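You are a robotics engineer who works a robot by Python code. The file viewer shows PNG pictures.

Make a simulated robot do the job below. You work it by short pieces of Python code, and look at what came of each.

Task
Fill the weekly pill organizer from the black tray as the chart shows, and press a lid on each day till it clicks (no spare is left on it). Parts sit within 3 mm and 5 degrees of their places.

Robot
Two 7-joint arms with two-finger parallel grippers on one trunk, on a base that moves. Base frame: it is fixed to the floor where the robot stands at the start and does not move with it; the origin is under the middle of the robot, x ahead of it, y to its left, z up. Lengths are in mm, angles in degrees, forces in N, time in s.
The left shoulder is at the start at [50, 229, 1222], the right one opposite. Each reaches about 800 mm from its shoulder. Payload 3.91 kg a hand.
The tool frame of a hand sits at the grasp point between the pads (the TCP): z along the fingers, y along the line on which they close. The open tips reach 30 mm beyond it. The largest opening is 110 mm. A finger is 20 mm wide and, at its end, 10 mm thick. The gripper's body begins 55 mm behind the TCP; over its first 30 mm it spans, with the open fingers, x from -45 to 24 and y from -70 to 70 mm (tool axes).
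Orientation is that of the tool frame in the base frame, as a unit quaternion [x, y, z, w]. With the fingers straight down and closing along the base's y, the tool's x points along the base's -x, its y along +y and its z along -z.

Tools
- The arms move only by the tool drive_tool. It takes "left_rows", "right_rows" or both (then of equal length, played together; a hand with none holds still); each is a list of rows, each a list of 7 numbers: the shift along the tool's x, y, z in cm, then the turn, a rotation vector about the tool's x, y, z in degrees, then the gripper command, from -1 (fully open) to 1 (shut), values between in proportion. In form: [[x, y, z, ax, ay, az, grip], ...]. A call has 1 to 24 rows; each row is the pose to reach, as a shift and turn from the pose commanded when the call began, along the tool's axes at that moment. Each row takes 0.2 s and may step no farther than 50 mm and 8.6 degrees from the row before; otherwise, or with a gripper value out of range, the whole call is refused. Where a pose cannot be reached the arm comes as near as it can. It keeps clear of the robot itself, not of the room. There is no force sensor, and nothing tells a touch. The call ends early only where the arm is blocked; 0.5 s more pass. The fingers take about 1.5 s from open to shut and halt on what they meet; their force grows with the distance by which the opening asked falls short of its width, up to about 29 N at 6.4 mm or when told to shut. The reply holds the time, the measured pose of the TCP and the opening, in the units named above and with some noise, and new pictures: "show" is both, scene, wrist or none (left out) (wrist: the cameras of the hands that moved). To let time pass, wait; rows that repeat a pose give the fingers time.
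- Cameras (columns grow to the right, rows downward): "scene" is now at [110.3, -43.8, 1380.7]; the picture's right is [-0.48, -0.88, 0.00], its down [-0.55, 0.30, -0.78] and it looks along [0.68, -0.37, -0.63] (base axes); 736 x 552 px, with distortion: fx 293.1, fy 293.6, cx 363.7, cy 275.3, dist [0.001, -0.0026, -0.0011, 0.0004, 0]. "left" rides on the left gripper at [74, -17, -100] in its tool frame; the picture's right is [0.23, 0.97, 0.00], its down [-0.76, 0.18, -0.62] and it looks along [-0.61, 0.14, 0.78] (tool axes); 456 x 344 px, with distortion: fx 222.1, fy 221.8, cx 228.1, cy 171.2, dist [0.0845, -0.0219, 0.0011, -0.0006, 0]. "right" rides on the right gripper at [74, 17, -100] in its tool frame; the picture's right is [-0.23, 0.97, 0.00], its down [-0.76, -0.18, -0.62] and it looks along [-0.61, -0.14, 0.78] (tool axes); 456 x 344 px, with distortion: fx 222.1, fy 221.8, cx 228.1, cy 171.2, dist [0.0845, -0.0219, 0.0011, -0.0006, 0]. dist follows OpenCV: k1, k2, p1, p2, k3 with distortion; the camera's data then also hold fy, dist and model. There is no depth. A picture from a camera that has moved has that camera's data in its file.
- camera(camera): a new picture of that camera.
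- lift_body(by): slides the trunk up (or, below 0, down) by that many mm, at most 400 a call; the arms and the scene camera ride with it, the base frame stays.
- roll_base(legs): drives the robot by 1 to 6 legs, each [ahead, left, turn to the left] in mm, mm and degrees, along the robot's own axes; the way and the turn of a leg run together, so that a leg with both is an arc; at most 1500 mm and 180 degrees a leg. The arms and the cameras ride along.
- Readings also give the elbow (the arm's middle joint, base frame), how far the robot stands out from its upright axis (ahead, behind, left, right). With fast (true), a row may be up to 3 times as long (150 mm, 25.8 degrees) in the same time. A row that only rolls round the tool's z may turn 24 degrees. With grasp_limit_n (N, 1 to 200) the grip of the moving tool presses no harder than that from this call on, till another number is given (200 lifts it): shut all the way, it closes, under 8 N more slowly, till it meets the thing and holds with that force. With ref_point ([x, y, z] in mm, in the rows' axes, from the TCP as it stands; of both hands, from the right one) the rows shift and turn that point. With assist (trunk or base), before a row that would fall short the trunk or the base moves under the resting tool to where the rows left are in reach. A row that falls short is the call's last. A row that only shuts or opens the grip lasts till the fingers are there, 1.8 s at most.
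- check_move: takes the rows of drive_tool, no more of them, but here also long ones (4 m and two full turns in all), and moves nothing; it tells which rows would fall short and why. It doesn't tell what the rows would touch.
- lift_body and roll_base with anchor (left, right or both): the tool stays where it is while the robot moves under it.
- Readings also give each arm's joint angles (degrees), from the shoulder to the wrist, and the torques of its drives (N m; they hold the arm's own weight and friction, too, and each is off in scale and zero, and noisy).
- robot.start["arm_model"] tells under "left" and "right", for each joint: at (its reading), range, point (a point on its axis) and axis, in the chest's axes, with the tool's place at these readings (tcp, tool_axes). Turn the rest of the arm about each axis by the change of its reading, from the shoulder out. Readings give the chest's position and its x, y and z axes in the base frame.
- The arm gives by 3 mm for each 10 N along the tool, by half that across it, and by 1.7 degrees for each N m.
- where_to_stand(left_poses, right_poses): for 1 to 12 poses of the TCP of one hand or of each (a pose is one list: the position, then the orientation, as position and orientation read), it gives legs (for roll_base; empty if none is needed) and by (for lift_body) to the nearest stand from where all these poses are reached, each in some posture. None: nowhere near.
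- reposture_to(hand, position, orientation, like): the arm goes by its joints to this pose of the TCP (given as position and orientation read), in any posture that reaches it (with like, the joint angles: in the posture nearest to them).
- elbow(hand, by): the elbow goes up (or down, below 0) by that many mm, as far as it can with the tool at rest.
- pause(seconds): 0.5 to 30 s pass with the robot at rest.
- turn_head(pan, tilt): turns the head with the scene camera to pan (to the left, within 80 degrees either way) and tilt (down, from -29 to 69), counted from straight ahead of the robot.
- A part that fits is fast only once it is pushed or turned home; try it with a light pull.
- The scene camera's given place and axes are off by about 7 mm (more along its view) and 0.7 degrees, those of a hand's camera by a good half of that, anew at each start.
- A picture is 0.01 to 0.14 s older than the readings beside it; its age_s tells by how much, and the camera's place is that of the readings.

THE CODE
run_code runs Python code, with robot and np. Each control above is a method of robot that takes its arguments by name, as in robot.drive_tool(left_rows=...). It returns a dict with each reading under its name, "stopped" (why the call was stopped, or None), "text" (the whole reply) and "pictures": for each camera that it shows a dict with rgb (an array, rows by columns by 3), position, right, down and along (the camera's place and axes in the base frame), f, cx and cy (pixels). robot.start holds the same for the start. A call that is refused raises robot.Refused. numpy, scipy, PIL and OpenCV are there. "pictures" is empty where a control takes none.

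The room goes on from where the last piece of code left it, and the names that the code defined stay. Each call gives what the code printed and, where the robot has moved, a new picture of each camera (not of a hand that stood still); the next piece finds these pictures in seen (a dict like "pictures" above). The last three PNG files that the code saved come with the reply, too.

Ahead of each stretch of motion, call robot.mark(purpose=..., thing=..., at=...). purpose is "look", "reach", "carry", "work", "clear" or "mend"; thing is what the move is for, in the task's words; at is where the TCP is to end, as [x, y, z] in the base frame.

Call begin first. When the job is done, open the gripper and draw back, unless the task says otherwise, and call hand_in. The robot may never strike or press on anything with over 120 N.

Request:
begin()

```text
The code runs in /workdir/runs/start0.
time: 0.0
left_position: [415.8, -27.1, 1164.3]
left_orientation: [0.0, 1.0, 0.0, 0.001]
left_opening: 109.9
left_joint angles: [104.6, 9.8, -83.7, 88.5, 104.4, -99.0, 80.6]
left_joint torques: [12.3, 1.13, 6.29, -1.75, 0.0, 0.02, 0.02]
left_elbow: [349.7, 260.1, 1304.9]
right_position: [296.0, -373.9, 1160.8]
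right_orientation: [0.0, 1.0, 0.001, 0.0]
right_opening: 110.1
right_joint angles: [52.3, 86.4, -22.6, 125.8, -73.3, 115.2, -138.2]
right_joint torques: [5.15, 5.71, 4.69, -1.04, -0.01, 0.0, 0.03]
right_elbow: [83.0, -538.5, 1219.1]
trunk travel left (down, up): [-442.0, 61.0]
robot x, y, heading: [-1.1, -1.6, -0.2]
stands out: [461.0, 295.0, 319.0, 602.0]
chest position: [0.2, -0.6, 1222.0]
chest axes: [[1.0, 0.0, 0.0], [0.0, 1.0, 0.0], [0.0, 0.0, 1.0]]
head pan, tilt: [-28.4, 38.9]
at 0 s; pictures: scene, right, left
```

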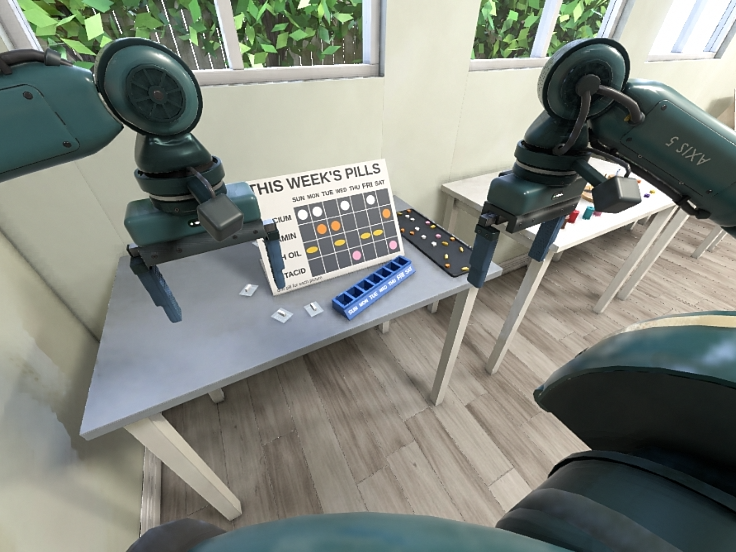

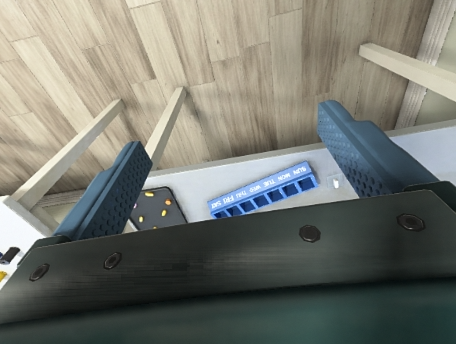

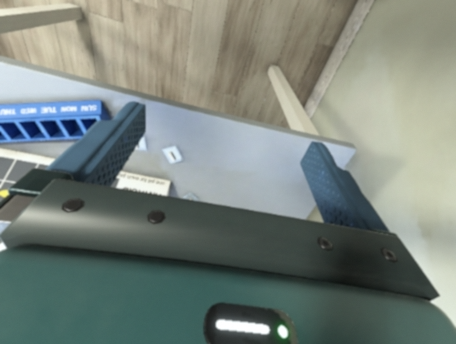

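```python
from PIL import Image
import cv2, json
st=robot.start
print(st.keys())
for k,v in st.items():
    if k not in('pictures',): print(k, v)
for k,p in st['pictures'].items():
    print(k,{a:(b if a!='rgb' else b.shape) for a,b in p.items()})
def crop(p,box,s,name):
    im=Image.fromarray(p['rgb'] if isinstance(p,dict) else p).crop(box)
    im=im.resize((int(im.width*s),int(im.height*s)),Image.LANCZOS); im.save(name); return im
crop(st['pictures']['scene'],(220,140,500,340),4,'a.png')
```

```text
dict_keys(['stopped', 'text', 'time', 'left_position', 'left_orientation', 'left_opening', 'left_joint angles', 'left_joint torques', 'left_elbow', 'right_position', 'right_orientation', 'right_opening', 'right_joint angles', 'right_joint torques', 'right_elbow', 'trunk travel left (down, up)', 'robot x, y, heading', 'stands out', 'chest position', 'chest axes', 'head pan, tilt', 'pictures', 'arm_model'])
stopped None
text time: 0.0
left_position: [415.8, -27.1, 1164.3]
left_orientation: [0.0, 1.0, 0.0, 0.001]
left_opening: 109.9
left_joint angles: [104.6, 9.8, -83.7, 88.5, 104.4, -99.0, 80.6]
left_joint torques: [12.3, 1.13, 6.29, -1.75, 0.0, 0.02, 0.02]
left_elbow: [349.7, 260.1, 1304.9]
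right_position: [296.0, -373.9, 1160.8]
right_orientation: [0.0, 1.0, 0.001, 0.0]
right_opening: 110.1
right_joint angles: [52.3, 86.4, -22.6, 125.8, -73.3, 115.2, -138.2]
right_joint torques: [5.15, 5.71, 4.69, -1.04, -0.01, 0.0, 0.03]
right_elbow: [83.0, -538.5, 1219.1]
trunk travel left (down, up): [-442.0, 61.0]
robot x, y, heading: [-1.1, -1.6, -0.2]
stands out: [461.0, 295.0, 319.0, 602.0]
chest position: [0.2, -0.6, 1222.0]
chest axes: [[1.0, 0.0, 0.0], [0.0, 1.0, 0.0], [0.0, 0.0, 1.0]]
head pan, tilt: [-28.4, 38.9]
time 0.0
left_position [415.8, -27.1, 1164.3]
left_orientation [0.0, 1.0, 0.0, 0.001]
left_opening 109.9
left_joint angles [104.6, 9.8, -83.7, 88.5, 104.4, -99.0, 80.6]
left_joint torques [12.3, 1.13, 6.29, -1.75, 0.0, 0.02, 0.02]
left_elbow [349.7, 260.1, 1304.9]
right_position [296.0, -373.9, 1160.8]
right_orientation [0.0, 1.0, 0.001, 0.0]
right_opening 110.1
right_joint angles [52.3, 86.4, -22.6, 125.8, -73.3, 115.2, -138.2]
right_joint torques [5.15, 5.71, 4.69, -1.04, -0.01, 0.0, 0.03]
right_elbow [83.0, -538.5, 1219.1]
trunk travel left (down, up) [-442.0, 61.0]
robot x, y, heading [-1.1, -1.6, -0.2]
stands out [461.0, 295.0, 319.0, 602.0]
chest position [0.2, -0.6, 1222.0]
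chest axes [[1.0, 0.0, 0.0], [0.0, 1.0, 0.0], [0.0, 0.0, 1.0]]
head pan, tilt [-28.4, 38.9]
arm_model {'left': {'at': [104.64, 9.83, -83.67, 88.45, 104.37, -98.98, 80.61], 'range': [[-66.0, 170.0], [-23.0, 147.0], [-147.0, 147.0], [2.0, 144.0], [-164.0, 164.0], [-115.0, 115.0], [-172.0, 172.0]], 'point': [[50.0, 164.6, 0.0], [50.0, 229.0, 0.0], [138.7, 244.9, 23.2], [348.3, 262.3, 80.2], [382.8, 172.7, 100.1], [415.8, -26.1, 132.0], [415.8, -26.1, 77.0]], 'axis': [[0.0, -1.0, 0.0], [-0.2528, 0.0, 0.9675], [-0.9533, -0.1706, -0.2491], [0.2695, -0.1086, -0.9569], [-0.1619, 0.9744, -0.1562], [-0.9865, -0.1639, 0.0001], [0.0001, 0.0001, 1.0]], 'slides': [False, False, False, False, False, False, False], 'tcp': [415.8, -26.1, -58.0], 'tool_axes': [[-1.0, -0.0008, 0.0001], [-0.0008, 1.0, -0.0001], [-0.0001, -0.0001, -1.0]]}, 'right': {'at': [52.33, 86.4, -22.57, 125.82, -73.34, 115.16, -138.17], 'range': [[-66.0, 170.0], [-23.0, 147.0], [-147.0, 147.0], [2.0, 144.0], [-164.0, 164.0], [-115.0, 115.0], [-172.0, 172.0]], 'point': [[50.0, -164.6, 0.0], [50.0, -229.0, 0.0], [54.6, -321.8, -3.6], [82.8, -537.9, -2.0], [158.5, -495.9, 44.0], [296.1, -372.7, 130.8], [296.1, -372.7, 75.8]], 'axis': [[0.0, -1.0, 0.0], [-0.6112, 0.0, -0.7915], [0.0498, -0.998, -0.0384], [-0.4949, -0.0581, 0.867], [0.6744, 0.6036, 0.4253], [-0.6669, 0.7451, 0.0], [0.0001, 0.0001, -1.0]], 'slides': [False, False, False, False, False, False, False], 'tcp': [296.1, -372.7, -59.2], 'tool_axes': [[-1.0, 0.0001, -0.0001], [0.0001, 1.0, 0.0001], [0.0001, 0.0001, -1.0]]}}
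scene {'position': array([ 110.3,  -43.8, 1380.7]), 'right': array([-0.476 , -0.8794,  0.    ]), 'down': array([-0.5519,  0.2987, -0.7786]), 'along': array([ 0.6847, -0.3706, -0.6275]), 'f': 293.1, 'cx': 363.7, 'cy': 275.3, 'fy': 293.6, 'dist': array([ 0.001 , -0.0026, -0.0011,  0.0004,  0.    ]), 'model': 'radial', 'age_s': 0.041, 'rgb': (552, 736, 3)}
right {'position': array([ 221.7, -356.4, 1262.5]), 'right': array([ 2.279e-01,  9.737e-01, -4.000e-04]), 'down': array([ 0.7612, -0.1779,  0.6237]), 'along': array([ 0.6072, -0.1425, -0.7817]), 'f': 222.1, 'cx': 228.1, 'cy': 171.2, 'fy': 221.8, 'dist': array([ 0.0845, -0.0219,  0.0011, -0.0006,  0.    ]), 'model': 'radial', 'age_s': 0.049, 'rgb': (344, 456, 3)}
left {'position': array([ 343.3,  -42.7, 1262.7]), 'right': array([-0.2274,  0.9738, -0.    ]), 'down': array([0.7608, 0.1777, 0.6241]), 'along': array([ 0.6077,  0.1419, -0.7813]), 'f': 222.1, 'cx': 228.1, 'cy': 171.2, 'fy': 221.8, 'dist': array([ 0.0845, -0.0219,  0.0011, -0.0006,  0.    ]), 'model': 'radial', 'age_s': 0.028, 'rgb': (344, 456, 3)}
at 0 s; pictures: a.png
```

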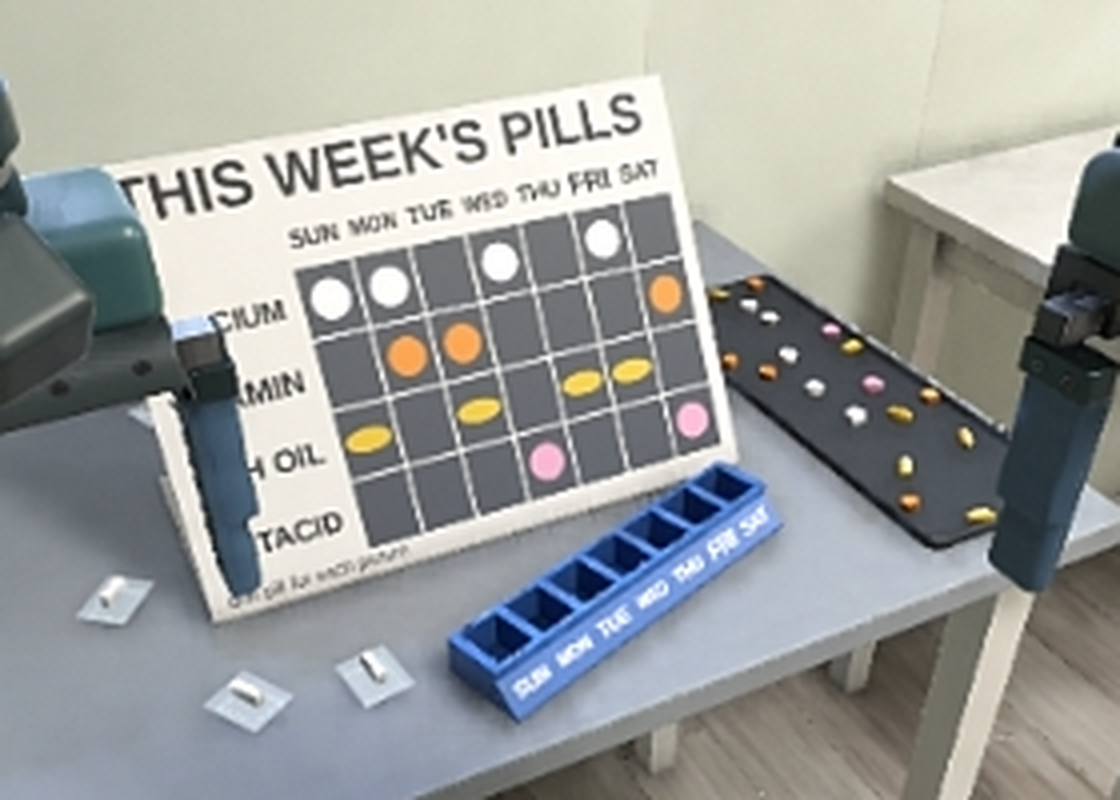

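```python
from scipy.spatial.transform import Rotation as R
def K_(p): return np.array([[p['f'],0,p['cx']],[0,p.get('fy',p['f']),p['cy']],[0,0,1.]])
def Rc(p):
    M=np.stack([p['right'],p['down'],p['along']],1)
    u,s,vt=np.linalg.svd(M); return u@vt
def ray(p,uv):
    n=cv2.undistortPoints(np.array(uv,float).reshape(-1,1,2),K_(p),np.array(p['dist'])).reshape(-1,2)
    d=np.c_[n,np.ones(len(n))]@Rc(p).T
    d/=np.linalg.norm(d,axis=1,keepdims=True)
    return d[0] if np.ndim(uv)==1 else d
def onz(p,uv,z):
    d=ray(p,uv); o=np.array(p['position'])
    return o+d*((z-o[2])/d[...,2])[...,None] if d.ndim>1 else o+d*(z-o[2])/d[2]
def proj(p,X):
    X=np.array(X,float); Y=(X.reshape(-1,3)-p['position'])@Rc(p)
    uv,_=cv2.projectPoints(Y,np.zeros(3),np.zeros(3),K_(p),np.array(p['dist']))
    uv=uv.reshape(-1,2); return uv[0] if X.ndim==1 else uv
def tri(obs):
    A=np.zeros((3,3));b=np.zeros(3)
    for p,uv in obs:
        d=ray(p,uv);M=np.eye(3)-np.outer(d,d);A+=M;b+=M@p['position']
    X=np.linalg.solve(A,b)
    return X,[np.round(proj(p,X)-uv,1) for p,uv in obs]
from PIL import ImageDraw
def zoom(p,box,s,name,pts=None,step=10,lines=None):
    rgb=p['rgb'] if isinstance(p,dict) else p
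    im=Image.fromarray(rgb).crop(box); im=im.resize((int(im.width*s),int(im.height*s)),Image.BICUBIC)
    d=ImageDraw.Draw(im)
    f=lambda u,v:((u+.5-box[0])*s,(v+.5-box[1])*s)
    for u in range(-(-box[0]//step)*step,box[2],step):
        x=f(u,0)[0]; d.line([(x,0),(x,6)],fill='red'); d.text((x+2,6),str(u),fill='red')
    for v in range(-(-box[1]//step)*step,box[3],step):
        y=f(0,v)[1]; d.line([(0,y),(6,y)],fill='red'); d.text((8,y-5),str(v),fill='red')
    if pts is not None:
        for u,v in pts:
            x,y=f(u,v); d.line([(x-4,y),(x+4,y)],fill='lime'); d.line([(x,y-4),(x,y+4)],fill='lime')
    if lines is not None:
        for L in lines: d.line([f(*q) for q in L],fill='lime')
    im.save(name); return im
S0=st['pictures']
zoom(S0['right'],(120,140,360,240),5,'a.png')
zoom(S0['left'],(0,80,220,220),5,'b.png')
zoom(S0['scene'],(230,240,430,335),6,'c.png')
```

```text
at 0 s; pictures: a.png, b.png, c.png
```

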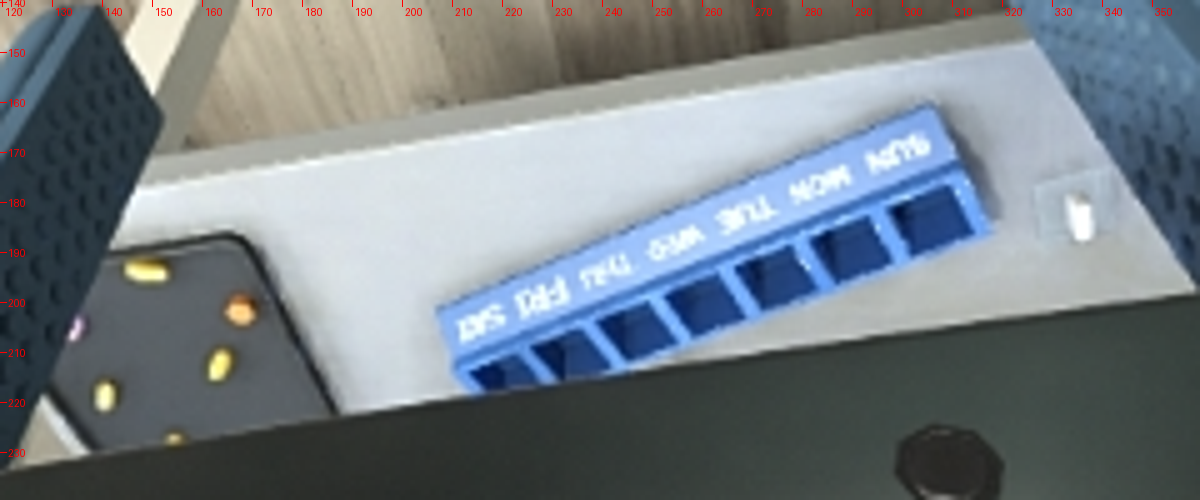

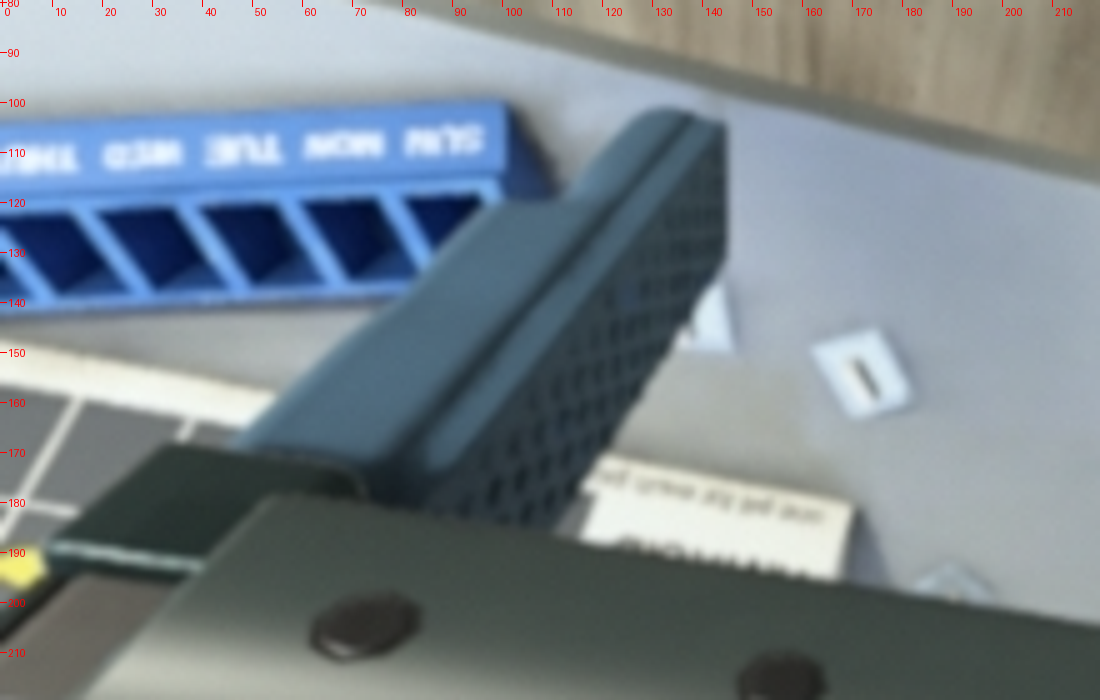

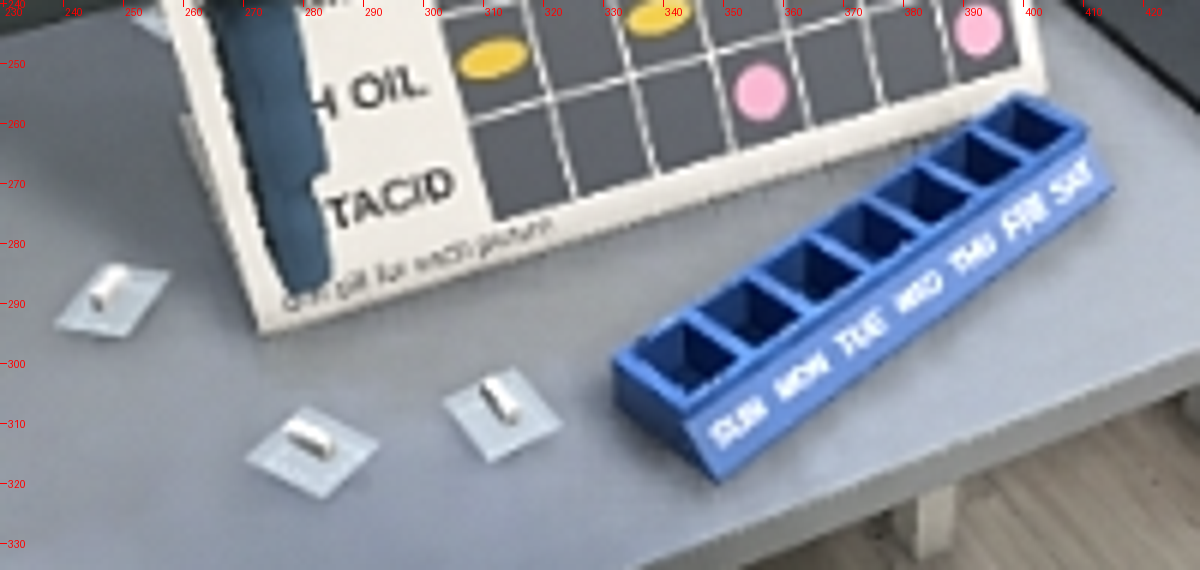

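```python
s,r,l=S0['scene'],S0['right'],S0['left']
print('SUN front-bottom corner',tri([(s,(349.3,319.5)),(r,(305.5,160)),(l,(100.5,100))]))
print('SAT front-bottom corner',tri([(s,(415,271)),(r,(207,201.5))]))
print('SUN front top corner',tri([(s,(343.5,308.5)),(r,(311.5,173.5)),(l,(99,116))]))
print('SUN back top corner',tri([(s,(331.5,298.5)),(r,(317.5,186))]))
print('lid a',tri([(s,(313,306.5)),(r,(335.5,183))]))
print('lid b',tri([(s,(281,312.5)),(l,(172.5,154.5))]))
print('chart corner',tri([(s,(273,295)),(l,(170,180.5))]))
print('pill orange',tri([(s,(447.4,265.4)),(r,(167.5,201.5))]))
print('pill y',tri([(s,(465,268.5)),(r,(148.5,193.5))]))
```

```text
SUN front-bottom corner (array([ 565.93734608, -248.2846476 ,  831.74013387]), [array([-0.4,  1.8]), array([0.3, 0.3]), array([-2.2,  1. ])])
SAT front-bottom corner (array([ 657.07226268, -519.43486455,  825.19820139]), [array([0.2, 0.6]), array([0.1, 0.7])])
SUN front top corner (array([ 586.09324092, -242.53163087,  857.63956514]), [array([-0.6,  1.2]), array([ 0.1, -0.3]), array([-2.,  1.])])
SUN back top corner (array([ 626.62042516, -230.77917439,  864.46121205]), [array([0.3, 0.8]), array([0.2, 0.9])])
lid a (array([ 641.20735262, -183.82867449,  847.24468415]), [array([0.1, 0.3]), array([0.1, 0.3])])
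lid b (array([621.85709795, -98.15889613, 883.84373291]), [array([-1.3,  0.7]), array([-1.7, -0. ])])
chart corner (array([ 710.39864364, -100.06807748,  866.63942939]), [array([-1. ,  0.6]), array([-1.3,  0.1])])
pill orange (array([ 634.01025226, -628.65810899,  822.50766143]), [array([0.3, 0.6]), array([0.1, 0.8])])
pill y (array([ 595.4902615 , -667.52910347,  820.78808907]), [array([0.5, 0.9]), array([0.3, 1.2])])
at 0 s; pictures: none, as the robot has not moved
```

```python
def ortho(p,z,xr,yr,res,name=None,grid=50):
    # image: up=+x, left=+y
    xs=np.arange(xr[1],xr[0],-res); ys=np.arange(yr[1],yr[0],-res)
    X,Y=np.meshgrid(xs,ys,indexing='ij')
    P=np.c_[X.ravel(),Y.ravel(),np.full(X.size,z)]
    uv=proj(p,P).astype(np.float32).reshape(X.shape+(2,))
    img=cv2.remap(p['rgb'],uv[...,0],uv[...,1],cv2.INTER_CUBIC)
    if name:
        im=Image.fromarray(img); d=ImageDraw.Draw(im)
        for x in range(int(np.ceil(xr[0]/grid)*grid),int(xr[1]),grid):
            v=(xr[1]-x)/res; d.line([(0,v),(10,v)],fill='red'); d.text((12,v-5),str(x),fill='red')
            for y in range(int(np.ceil(yr[0]/grid)*grid),int(yr[1]),grid):
                u=(yr[1]-y)/res; d.line([(u-2,v),(u+2,v)],fill='red'); d.line([(u,v-2),(u,v+2)],fill='red')
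        for y in range(int(np.ceil(yr[0]/grid)*grid),int(yr[1]),grid):
            u=(yr[1]-y)/res; d.line([(u,0),(u,10)],fill='red'); d.text((u+2,10),str(y),fill='red')
        im.save(name)
    return img
ortho(s,825,(400,1300),(-1000,400),1.2,'a.png',100)
zoom(s,(380,190,490,290),9,'b.png')
```

```text
at 0 s; pictures: a.png, b.png
```

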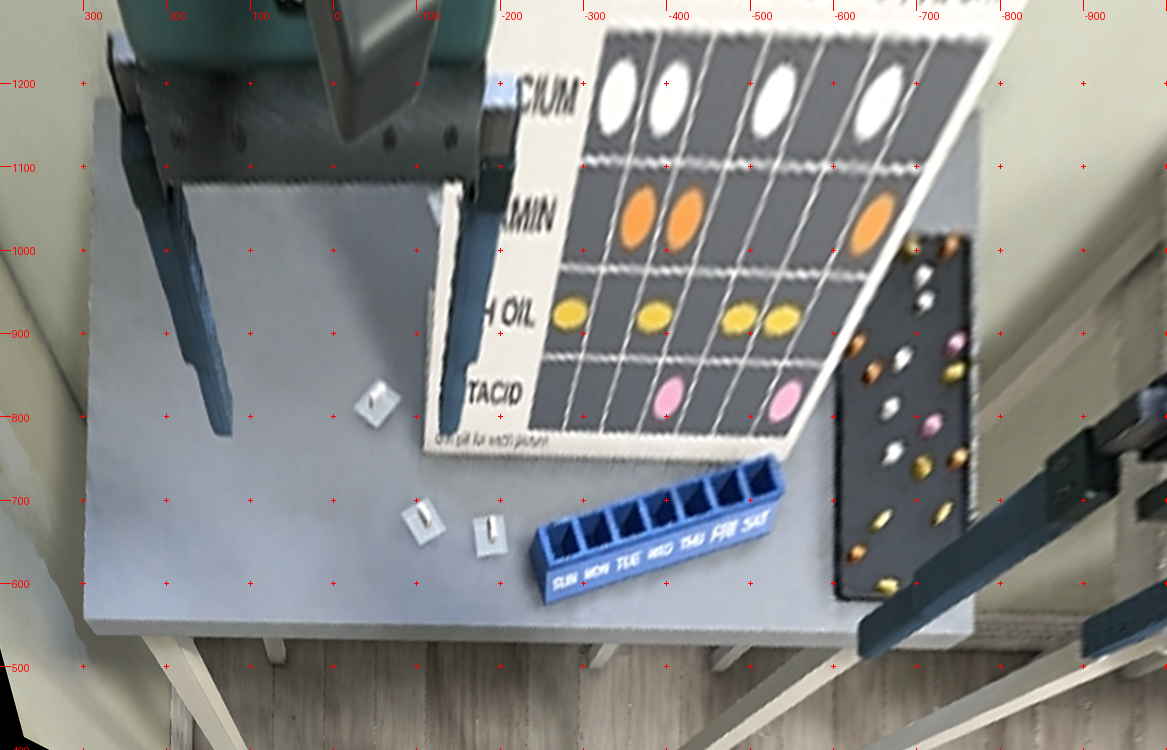

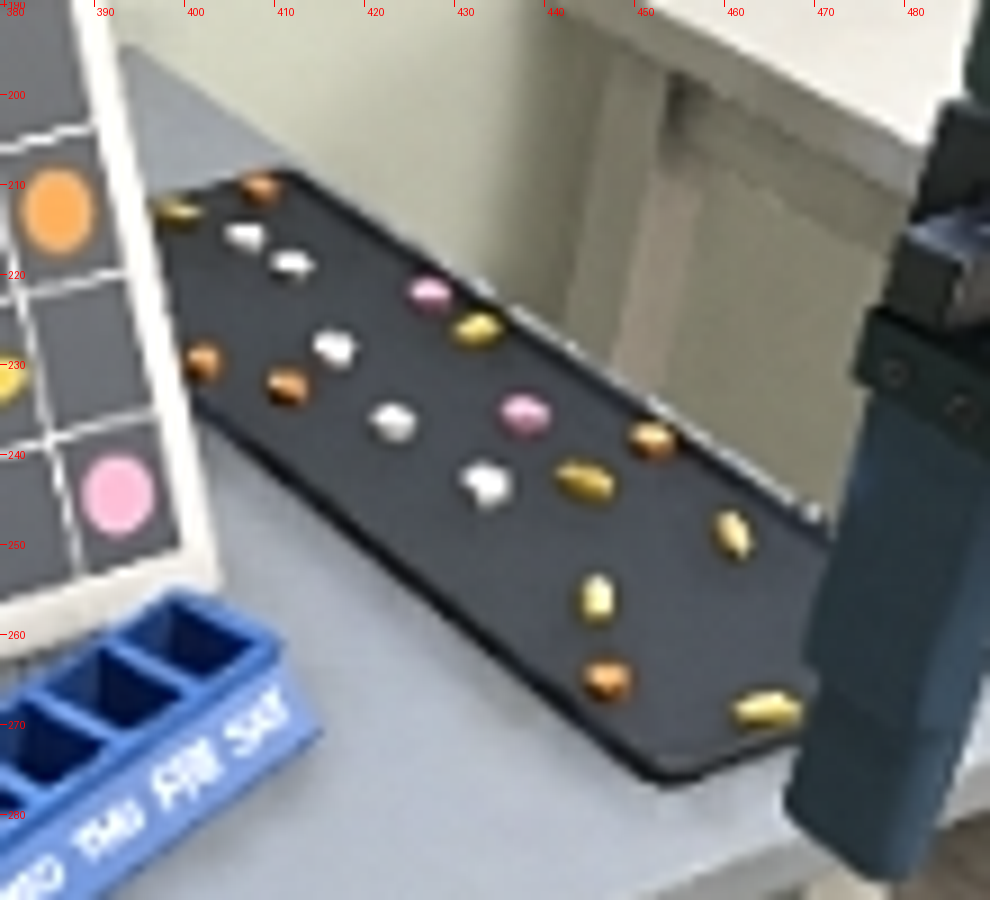

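```python
zoom(s,(200,200,310,310),9,'a.png')
zoom(s,(230,140,420,300),6,'b.png')
```

```text
at 0 s; pictures: a.png, b.png
```

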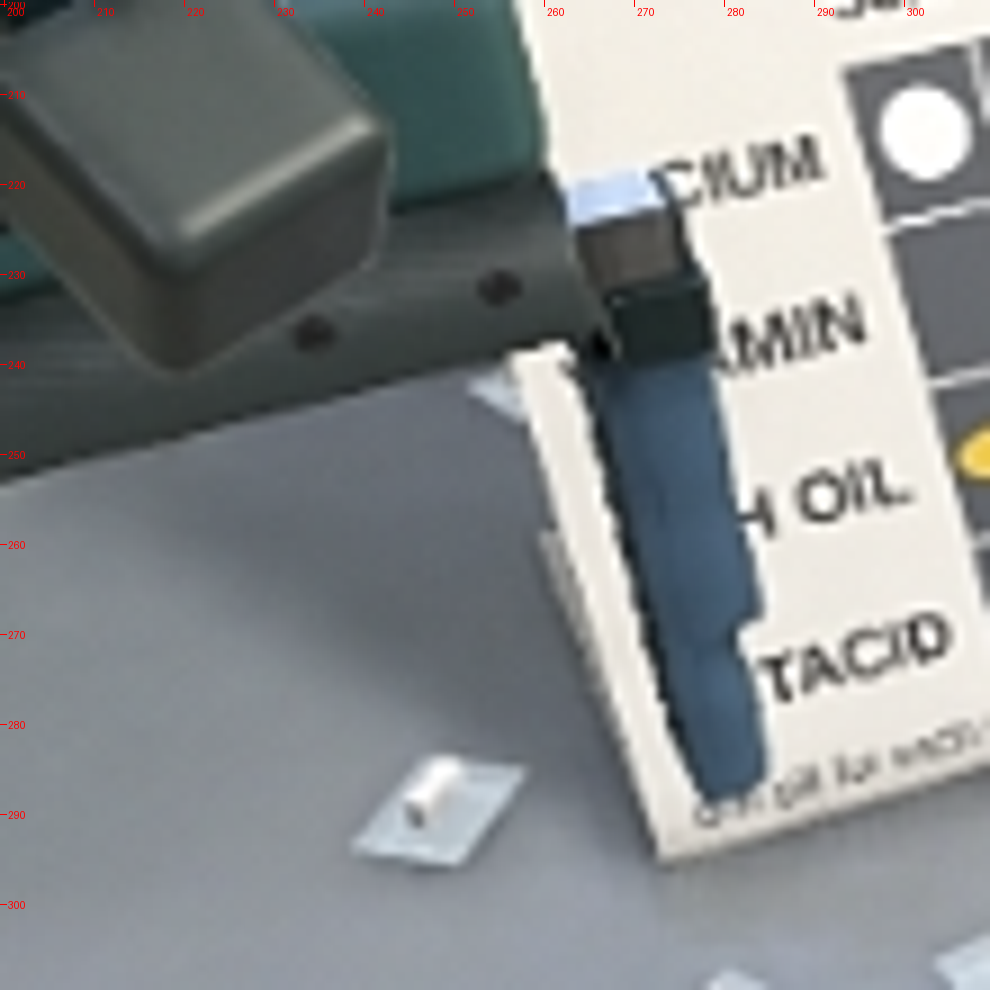

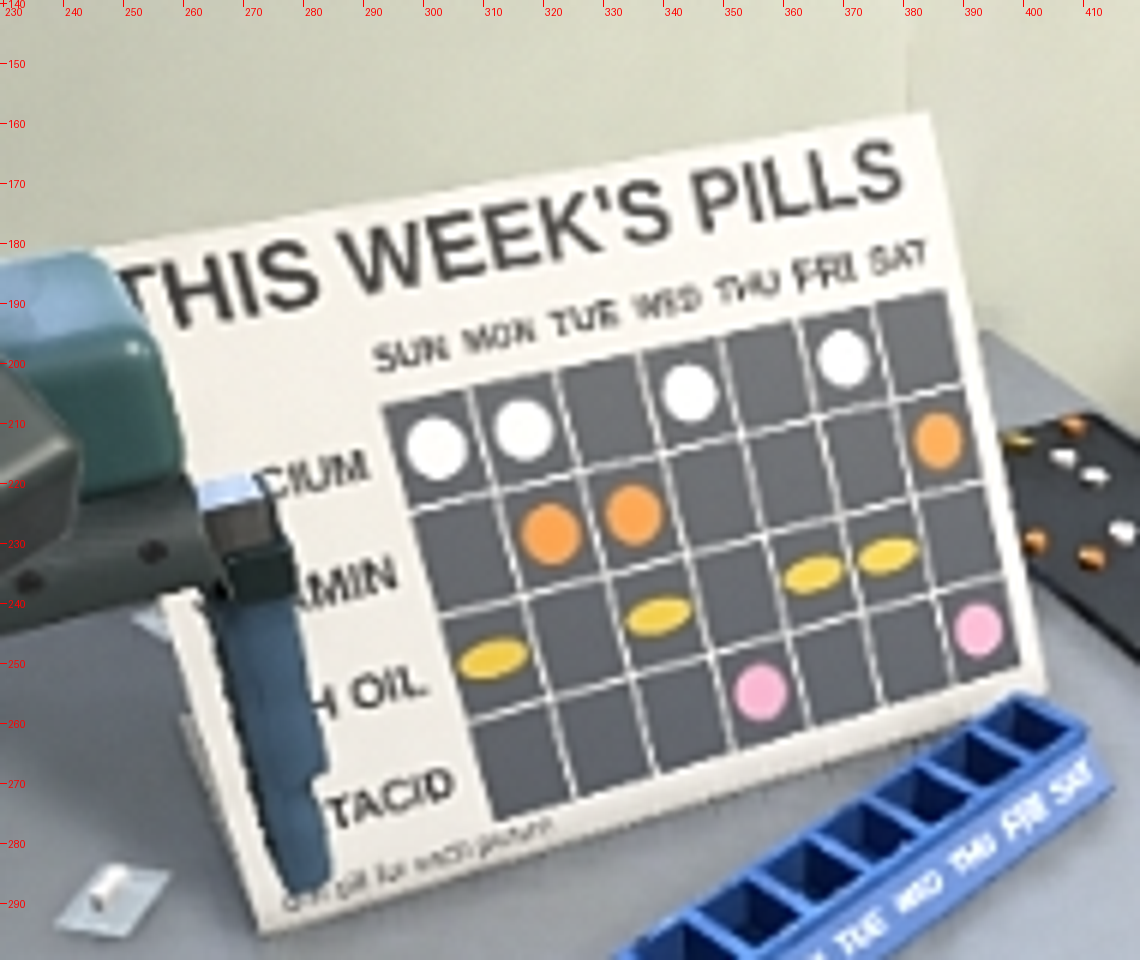

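```python
def ony(p,uv,y):
    d=ray(p,uv);o=p['position'];return o+d*(y-o[1])/d[1]
BL=onz(s,(272.5,295),825);BR=onz(s,(404,255),825);print(BL,BR)
print('TR',ony(s,(384.5,158.3),BR[1]))
print('base back',onz(s,(259.5,259),828))
print('lid',onz(s,(255,243),828))
for uv in [(80,434),(122,256),(502,268),(392,195)]: print(onz(s,uv,825))
Q=[0,1,0,0]
def pose(x,y,z,yaw=0,tilt=0):
    q=(R.from_euler('z',yaw,degrees=True)*R.from_euler('y',-tilt,degrees=True)*R.from_quat([0,1,0,0])).as_quat()
    return [x,y,z]+list(q)
for name,rp,lp in [
 ('tray+org',[pose(940,-710,850),pose(600,-660,850),pose(630,-280,890,15),pose(700,-500,890,15),pose(890,-750,850)],None),
 ('lids',None,[pose(1050,-125,850),pose(630,-280,890,15),pose(700,-500,890,15),pose(815,-52,850)]),
 ]:
    kw={}
    if rp: kw['right_poses']=rp
    if lp: kw['left_poses']=lp
    try: print(name,robot.where_to_stand(**kw)['text'])
    except Exception as e: print(name,e)
```

```text
[ 760.74697657 -106.54703175  825.        ] [ 747.06592296 -539.83800634  825.        ]
TR [ 892.97759508 -539.83800634 1095.07021814]
base back [ 946.8444308  -114.20141259  828.        ]
lid [1050.38247078 -122.5604018   828.        ]
[558.15483222 298.54095918 825.        ]
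[1183.09073619  280.02624233  825.        ]
[ 543.13235816 -767.81536942  825.        ]
[1168.05926918 -763.24656607  825.        ]
tray+org legs: [[300.0, -450.0, 0.0], [0.0, 0.0, 30.0]]
by: 0.0
lids legs: [[300.0, -150.0, 0.0], [0.0, 0.0, -60.0]]
by: -100.0
at 0 s; pictures: scene
```

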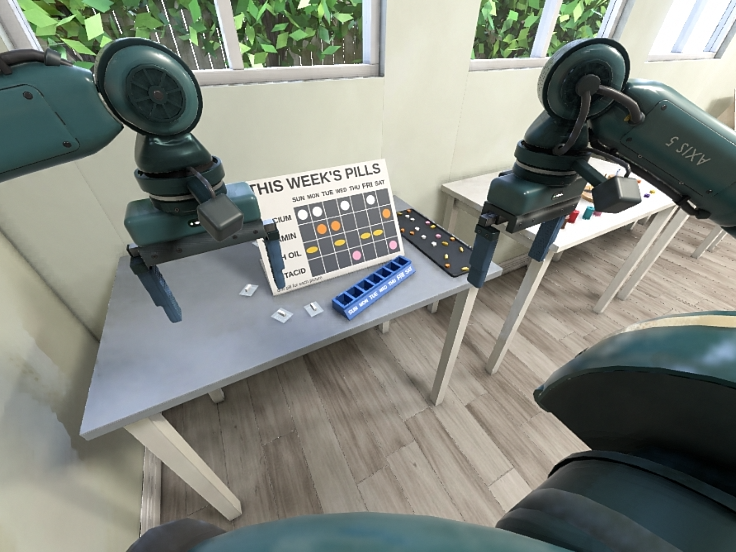

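```python
robot.mark(purpose="look",thing="room for the base at the table",at=st['right_position'])
o=robot.turn_head(pan=-15,tilt=66)
print(o['text'])
S1=o['pictures']['scene']; print({k:v for k,v in S1.items() if k!='rgb'})
```

```text
time: 1.3
left_position: [415.8, -27.1, 1164.3]
left_orientation: [0.0, 1.0, 0.0, 0.001]
left_opening: 109.9
left_joint angles: [104.6, 9.8, -83.7, 88.5, 104.4, -99.0, 80.6]
left_joint torques: [12.46, 1.23, 6.06, -1.96, 0.01, 0.05, 0.09]
left_elbow: [349.7, 260.1, 1304.9]
right_position: [296.0, -373.9, 1160.8]
right_orientation: [0.0, 1.0, 0.001, 0.0]
right_opening: 110.1
right_joint angles: [52.3, 86.4, -22.6, 125.8, -73.3, 115.2, -138.2]
right_joint torques: [5.04, 5.36, 4.83, -1.24, -0.01, 0.02, 0.03]
right_elbow: [83.0, -538.5, 1219.1]
trunk travel left (down, up): [-442.0, 61.0]
robot x, y, heading: [-1.1, -1.6, -0.2]
stands out: [461.0, 295.0, 319.0, 602.0]
chest position: [0.2, -0.6, 1222.0]
chest axes: [[1.0, 0.0, 0.0], [0.0, 1.0, 0.0], [0.0, 0.0, 1.0]]
head pan, tilt: [-14.9, 66.1]
{'position': array([  89.9,  -16.1, 1343.2]), 'right': array([-0.2576, -0.9663,  0.    ]), 'down': array([-0.8831,  0.2354, -0.4058]), 'along': array([ 0.3921, -0.1045, -0.9139]), 'f': 293.1, 'cx': 363.7, 'cy': 275.3, 'fy': 293.6, 'dist': array([ 0.001 , -0.0026, -0.0011,  0.0004,  0.    ]), 'model': 'radial', 'age_s': 0.024}
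at 1 s; pictures: scene
```

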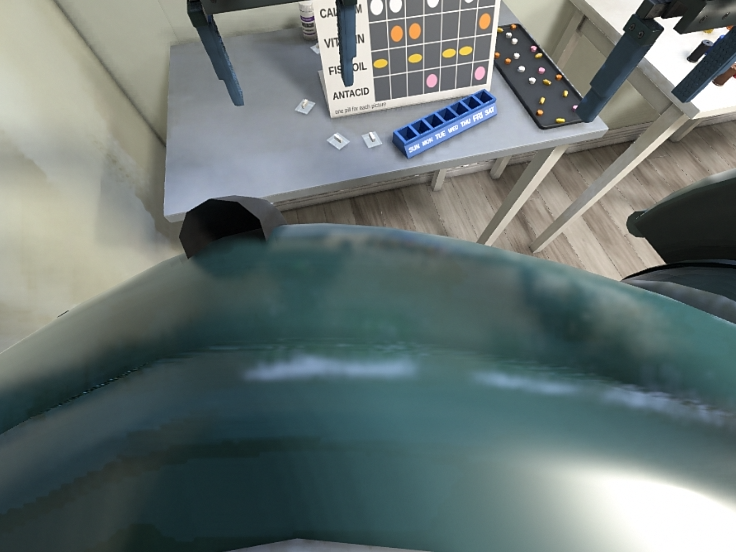

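```python
zoom(S1,(270,0,400,160),6,'a.png')
zoom(S1,(470,10,620,260),4,'b.png')
print(onz(S1,(311,40),825),onz(S1,(315,48),828))
print('leg',onz(S1,(484,243),0),onz(s,(437,403),0),onz(s,(232,517),0),onz(s,(217,400),0),onz(s,(385,332),0), onz(s,(492,372),0))
print(tri([(s,(255,243)),(S1,(315,48.5))]))
AM=st['arm_model']
def fk(hand,q,full=False):
    m=AM[hand]; T=np.eye(4); pts=[]
    for i in range(7):
        a=np.array(m['axis'][i]);a/=np.linalg.norm(a);p=np.array(m['point'][i])
        pts.append(T[:3,:3]@p+T[:3,3])
        Rm=R.from_rotvec(a*np.radians(q[i]-m['at'][i])).as_matrix()
        Ti=np.eye(4);Ti[:3,:3]=Rm;Ti[:3,3]=p-Rm@p;T=T@Ti
    P=T[:3,:3]@np.array(m['tcp'])+T[:3,3]; Rt=T[:3,:3]@np.array(m['tool_axes']).T
    return (P,Rt,np.array(pts)) if full else (P,Rt)
from scipy.optimize import least_squares
def ik(hand,P,Rt,base,q0=None,w=0.02):
    # base=(x,y,heading,chest z)
    Rb=R.from_euler('z',base[2],degrees=True).as_matrix(); c=np.array([base[0],base[1],base[3]])
    Pc=Rb.T@(np.array(P)-c); Rc_=Rb.T@Rt
    m=AM[hand]; rg=np.array(m['range']); 
    q0=np.clip(np.array(m['at'] if q0 is None else q0,float),rg[:,0]+1.01,rg[:,1]-1.01)
    def f(q):
        p,r_=fk(hand,q); return np.r_[p-Pc,R.from_matrix(r_@Rc_.T).as_rotvec()*300,w*(q-q0)]
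    so=least_squares(f,q0,bounds=(rg[:,0]+1,rg[:,1]-1))
    e=f(so.x); pts=fk(hand,so.x,True)[2]@Rb.T+c
    return so.x,np.linalg.norm(e[:6]),pts
def ROT(yaw=0,tilt=0,roll=0):
    # yaw about vertical; tilt>0: fingers point ahead (away from the camera side)
    return (R.from_euler('z',yaw,degrees=True)*R.from_euler('y',-tilt,degrees=True)*R.from_euler('x',roll,degrees=True)*R.from_quat([0,1,0,0])).as_matrix()
print(ROT(0,20))
for h in('left','right'):
    pts=fk(h,AM[h]['at'],True)[2]; print(np.linalg.norm(pts[3]-pts[1]),np.linalg.norm(pts[5]-pts[3]))
    q=np.array(AM[h]['at']);q[3]=3;pts=fk(h,q,True)[2];print(np.linalg.norm(pts[5]-pts[1]))
```

```text
[1096.39991682 -120.72908177  825.        ] [1048.52559183 -124.03950674  828.        ]
leg [ 682.23370668 -829.67747632    0.        ] [ 574.94761696 -701.60236359    0.        ] [591.50084638 252.8870136    0.        ] [ 1.10134611e+03  2.40537026e+02 -2.27373675e-13] [1074.84237765 -712.54654328    0.        ] [  569.87415958 -1069.73439872     0.        ]
(array([1065.86054935, -124.8181427 ,  818.12745974]), [array([0.3, 0.1]), array([-0.4, -0.2])])
[[-0.93969262  0.          0.34202014]
 [ 0.          1.          0.        ]
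 [-0.34202014  0.         -0.93969262]]
310.6828286210875 300.6892914621338
610.9020082324195
310.64296225731556 300.7054538913453
610.8750793962321
at 1 s; pictures: a.png, b.png
```

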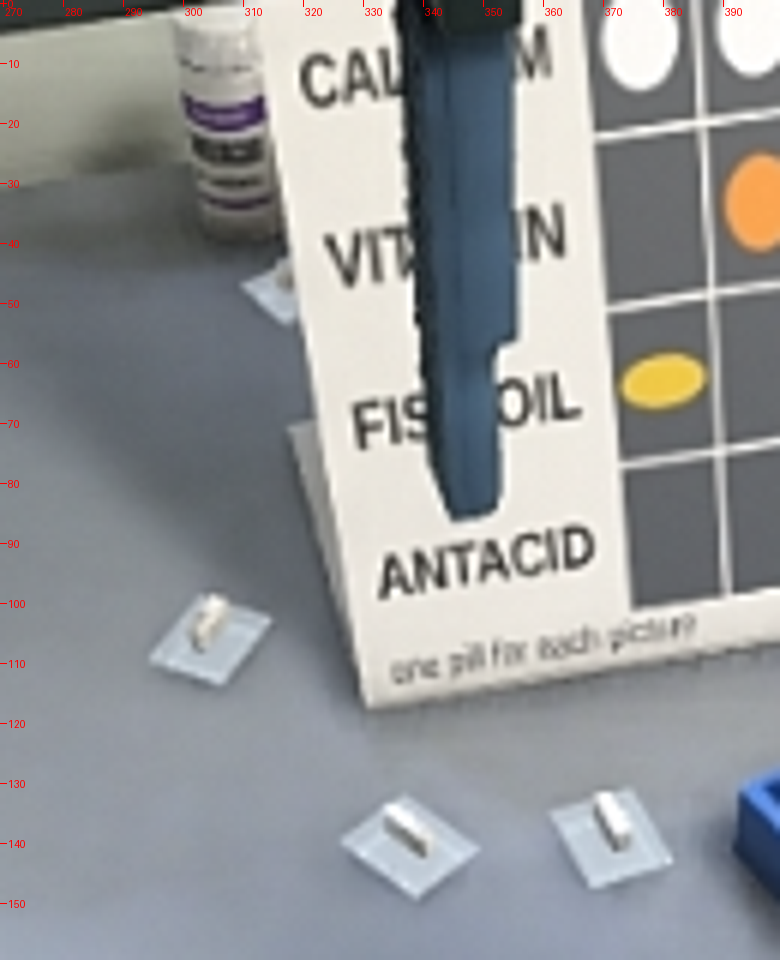

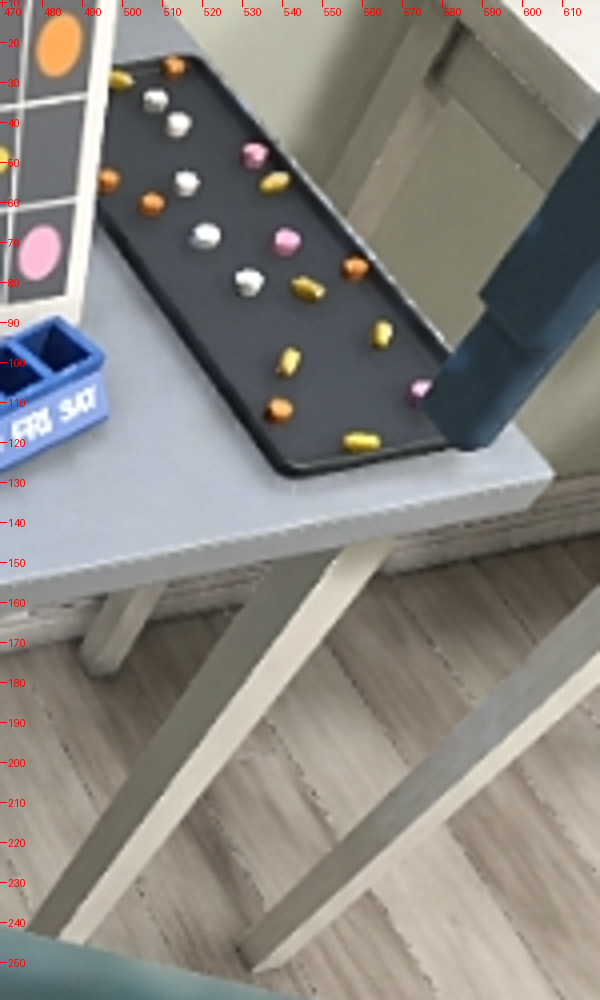

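```python
T=[((940,-710,858),0),((870,-683,858),0),((595,-665,858),0),((595,-665,858),80),((635,-628,858),0),((615,-735,858),0),((740,-705,858),60),((740,-705,858),-60),((850,-745,858),70),((610,-265,895),17),((700,-500,895),17),((610,-265,895),107),((610,-265,895),-73)]
for base in [(290,-380,15,1222),(290,-380,15,1160),(280,-360,20,1200)]:
    print(base)
    for P,yaw in T:
        q,e,pts=ik('right',P,ROT(yaw),base,q0=[50,60,-30,90,-60,90,-140])
        print(P,yaw,np.round(q),round(e,1),np.round(pts[3]))
```

```text
(290, -380, 15, 1222)
(940, -710, 858) 0 [  60.   46.  -62.   43. -108.   78. -171.] 0.0 [ 648. -737. 1115.]
(870, -683, 858) 0 [  46.   57.  -55.   74. -110.   80. -154.] 0.0 [ 597. -796. 1105.]
(595, -665, 858) 0 [  19.   93.  -65.  134. -124.   57. -112.] 0.0 [ 487. -886. 1221.]
(595, -665, 858) 80 [  94.   80. -146.  136. -137.   60. -171.] 43.2 [ 538. -865. 1209.]
(635, -628, 858) 0 [  18.   81.  -54.  129. -121.   69. -114.] 0.0 [ 506. -874. 1164.]
(615, -735, 858) 0 [  24.  101.  -72.  126. -113.   46. -129.] 0.0 [ 467. -889. 1260.]
(740, -705, 858) 60 [ 104.   72. -146.  113. -114.   51. -171.] 56.1 [ 576. -842. 1232.]
(740, -705, 858) -60 [  23.   79.  -48.  105. -107.   69.  -80.] 0.0 [ 515. -869. 1160.]
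(850, -745, 858) 70 [  99.   62. -146.   98. -119.   42. -171.] 125.6 [ 617. -808. 1230.]
(610, -265, 895) 17 [  53.   11.  -78.  103. -125.  101.  -97.] 0.0 [ 647. -560. 1040.]
(700, -500, 895) 17 [  40.   53.  -58.  119. -120.   94. -125.] 0.0 [ 592. -780. 1074.]
(610, -265, 895) 107 [  98.    1. -124.  104.  -90.   55. -171.] 4.4 [ 693. -498. 1255.]
(610, -265, 895) -73 [  39.    6.  -64.  103. -139.  112.  -17.] 0.0 [ 597. -549.  987.]
(290, -380, 15, 1160)
(940, -710, 858) 0 [  63.   50.  -60.   51. -109.   86. -167.] 0.0 [ 644. -756. 1073.]
(870, -683, 858) 0 [  50.   61.  -52.   79. -108.   88. -152.] 0.0 [ 596. -807. 1063.]
(595, -665, 858) 0 [  29.  101.  -65.  141. -113.   61. -116.] 0.0 [ 465. -889. 1201.]
(595, -665, 858) 80 [ 106.   81. -146.  143. -126.   70. -171.] 63.5 [ 538. -865. 1161.]
(635, -628, 858) 0 [  26.   88.  -52.  136. -111.   74. -114.] 0.0 [ 500. -881. 1140.]
(615, -735, 858) 0 [  33.  109.  -71.  132. -103.   52. -135.] 0.0 [ 435. -888. 1234.]
(740, -705, 858) 60 [ 116.   76. -146.  120. -109.   63. -171.] 70.9 [ 557. -854. 1183.]
(740, -705, 858) -60 [  29.   85.  -47.  111. -101.   75.  -80.] 0.0 [ 508. -877. 1131.]
(850, -745, 858) 70 [ 109.   65. -146.  105. -116.   52. -171.] 142.0 [ 604. -818. 1191.]
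(610, -265, 895) 17 [  60.   10.  -76.  107. -116.  106.  -92.] 0.0 [ 668. -551. 1011.]
(700, -500, 895) 17 [  47.   54.  -55.  124. -111.  101. -122.] 0.0 [ 606. -781. 1034.]
(610, -265, 895) 107 [  98.    7. -111.  109.  -90.   69. -171.] 8.6 [ 701. -529. 1194.]
(610, -265, 895) -73 [  52.    7.  -67.  107. -125.  114.   -7.] 0.0 [ 642. -542.  973.]
(280, -360, 20, 1200)
(940, -710, 858) 0 [  67.   57.  -81.   47.  -92.   74. -171.] 0.7 [ 651. -735. 1131.]
(870, -683, 858) 0 [  41.   67.  -50.   76. -105.   80. -156.] 0.0 [ 594. -787. 1106.]
(595, -665, 858) 0 [  28.  105.  -77.  136. -119.   48. -116.] 0.0 [ 486. -853. 1256.]
(595, -665, 858) 80 [ -28.  121.  -36.  136. -130.   26. -171.] 0.0 [ 578. -786. 1323.]
(635, -628, 858) 0 [  24.   95.  -63.  132. -115.   58. -114.] 0.0 [ 515. -848. 1214.]
(615, -735, 858) 0 [  31.  111.  -82.  126. -105.   40. -136.] 0.0 [ 465. -852. 1281.]
(740, -705, 858) 60 [ -54.  146.  -27.  107. -163.  -13.  -99.] 0.4 [ 667. -655. 1335.]
(740, -705, 858) -60 [ 26.  92. -57. 107. -98.  60. -83.] 0.0 [ 523. -846. 1201.]
(850, -745, 858) 70 [ 101.   72. -146.  100. -123.   45. -171.] 143.7 [ 607. -794. 1204.]
(610, -265, 895) 17 [  52.   19.  -73.  112. -123.  104.  -94.] 0.0 [ 660. -555. 1022.]
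(700, -500, 895) 17 [  36.   64.  -52.  124. -114.   92. -125.] 0.0 [ 590. -780. 1085.]
(610, -265, 895) 107 [  91.   17. -113.  112.  -98.   69. -171.] 0.1 [ 714. -524. 1197.]
(610, -265, 895) -73 [  41.   15.  -61.  112. -133.  114.  -12.] 0.0 [ 620. -545.  976.]
at 1 s; pictures: none, as the robot has not moved
```

```python
robot.mark(purpose="reach",thing="black tray and pill organizer",at=[673,-664,1161])
o=robot.turn_head(pan=-22,tilt=44)
S2=o['pictures']['scene']
o=robot.roll_base(legs=[[238.6,-415.8,15]])
print(o['text'])
S3=o['pictures']['scene']
```

```text
time: 6.9
left_position: [698.2, -296.1, 1163.3]
left_orientation: [-0.132, 0.991, -0.001, -0.001]
left_opening: 109.9
left_joint angles: [104.6, 9.8, -83.7, 88.4, 104.4, -99.0, 80.6]
left_joint torques: [12.51, 1.48, 6.32, -1.39, -0.05, 0.01, 0.04]
left_elbow: [558.2, -37.7, 1305.8]
right_position: [673.1, -662.9, 1162.3]
right_orientation: [-0.131, 0.991, -0.001, 0.0]
right_opening: 110.1
right_joint angles: [52.3, 86.4, -22.6, 125.8, -73.3, 115.2, -138.2]
right_joint torques: [5.2, 5.94, 4.66, -0.95, -0.04, 0.0, 0.04]
right_elbow: [512.0, -878.5, 1221.5]
trunk travel left (down, up): [-442.0, 61.0]
robot x, y, heading: [295.2, -379.8, 14.7]
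stands out: [461.0, 295.0, 319.0, 602.0]
chest position: [290.0, -379.0, 1221.1]
chest axes: [[0.9657, 0.2595, 0.0001], [-0.2595, 0.9657, -0.0002], [-0.0002, 0.0002, 1.0]]
head pan, tilt: [-22.1, 43.9]
at 7 s; pictures: scene, right, left
```

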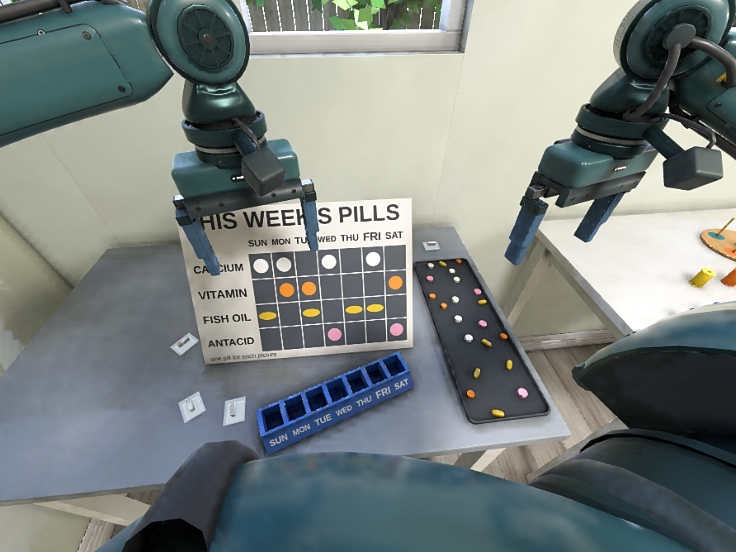

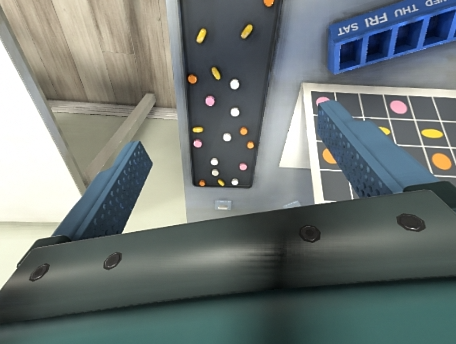

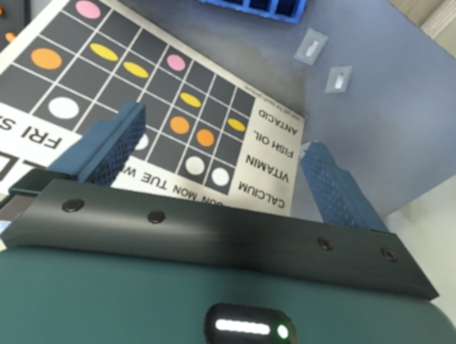

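```python
P3=dict(seen)
ortho(P3['scene'],828,(500,1250),(-850,100),0.8,'a.png',50)
ortho(P3['right'],828,(500,1250),(-850,-250),0.8,'b.png',50)
zoom(P3['right'],(170,0,330,220),5,'c.png')
```

```text
at 7 s; pictures: a.png, b.png, c.png
```

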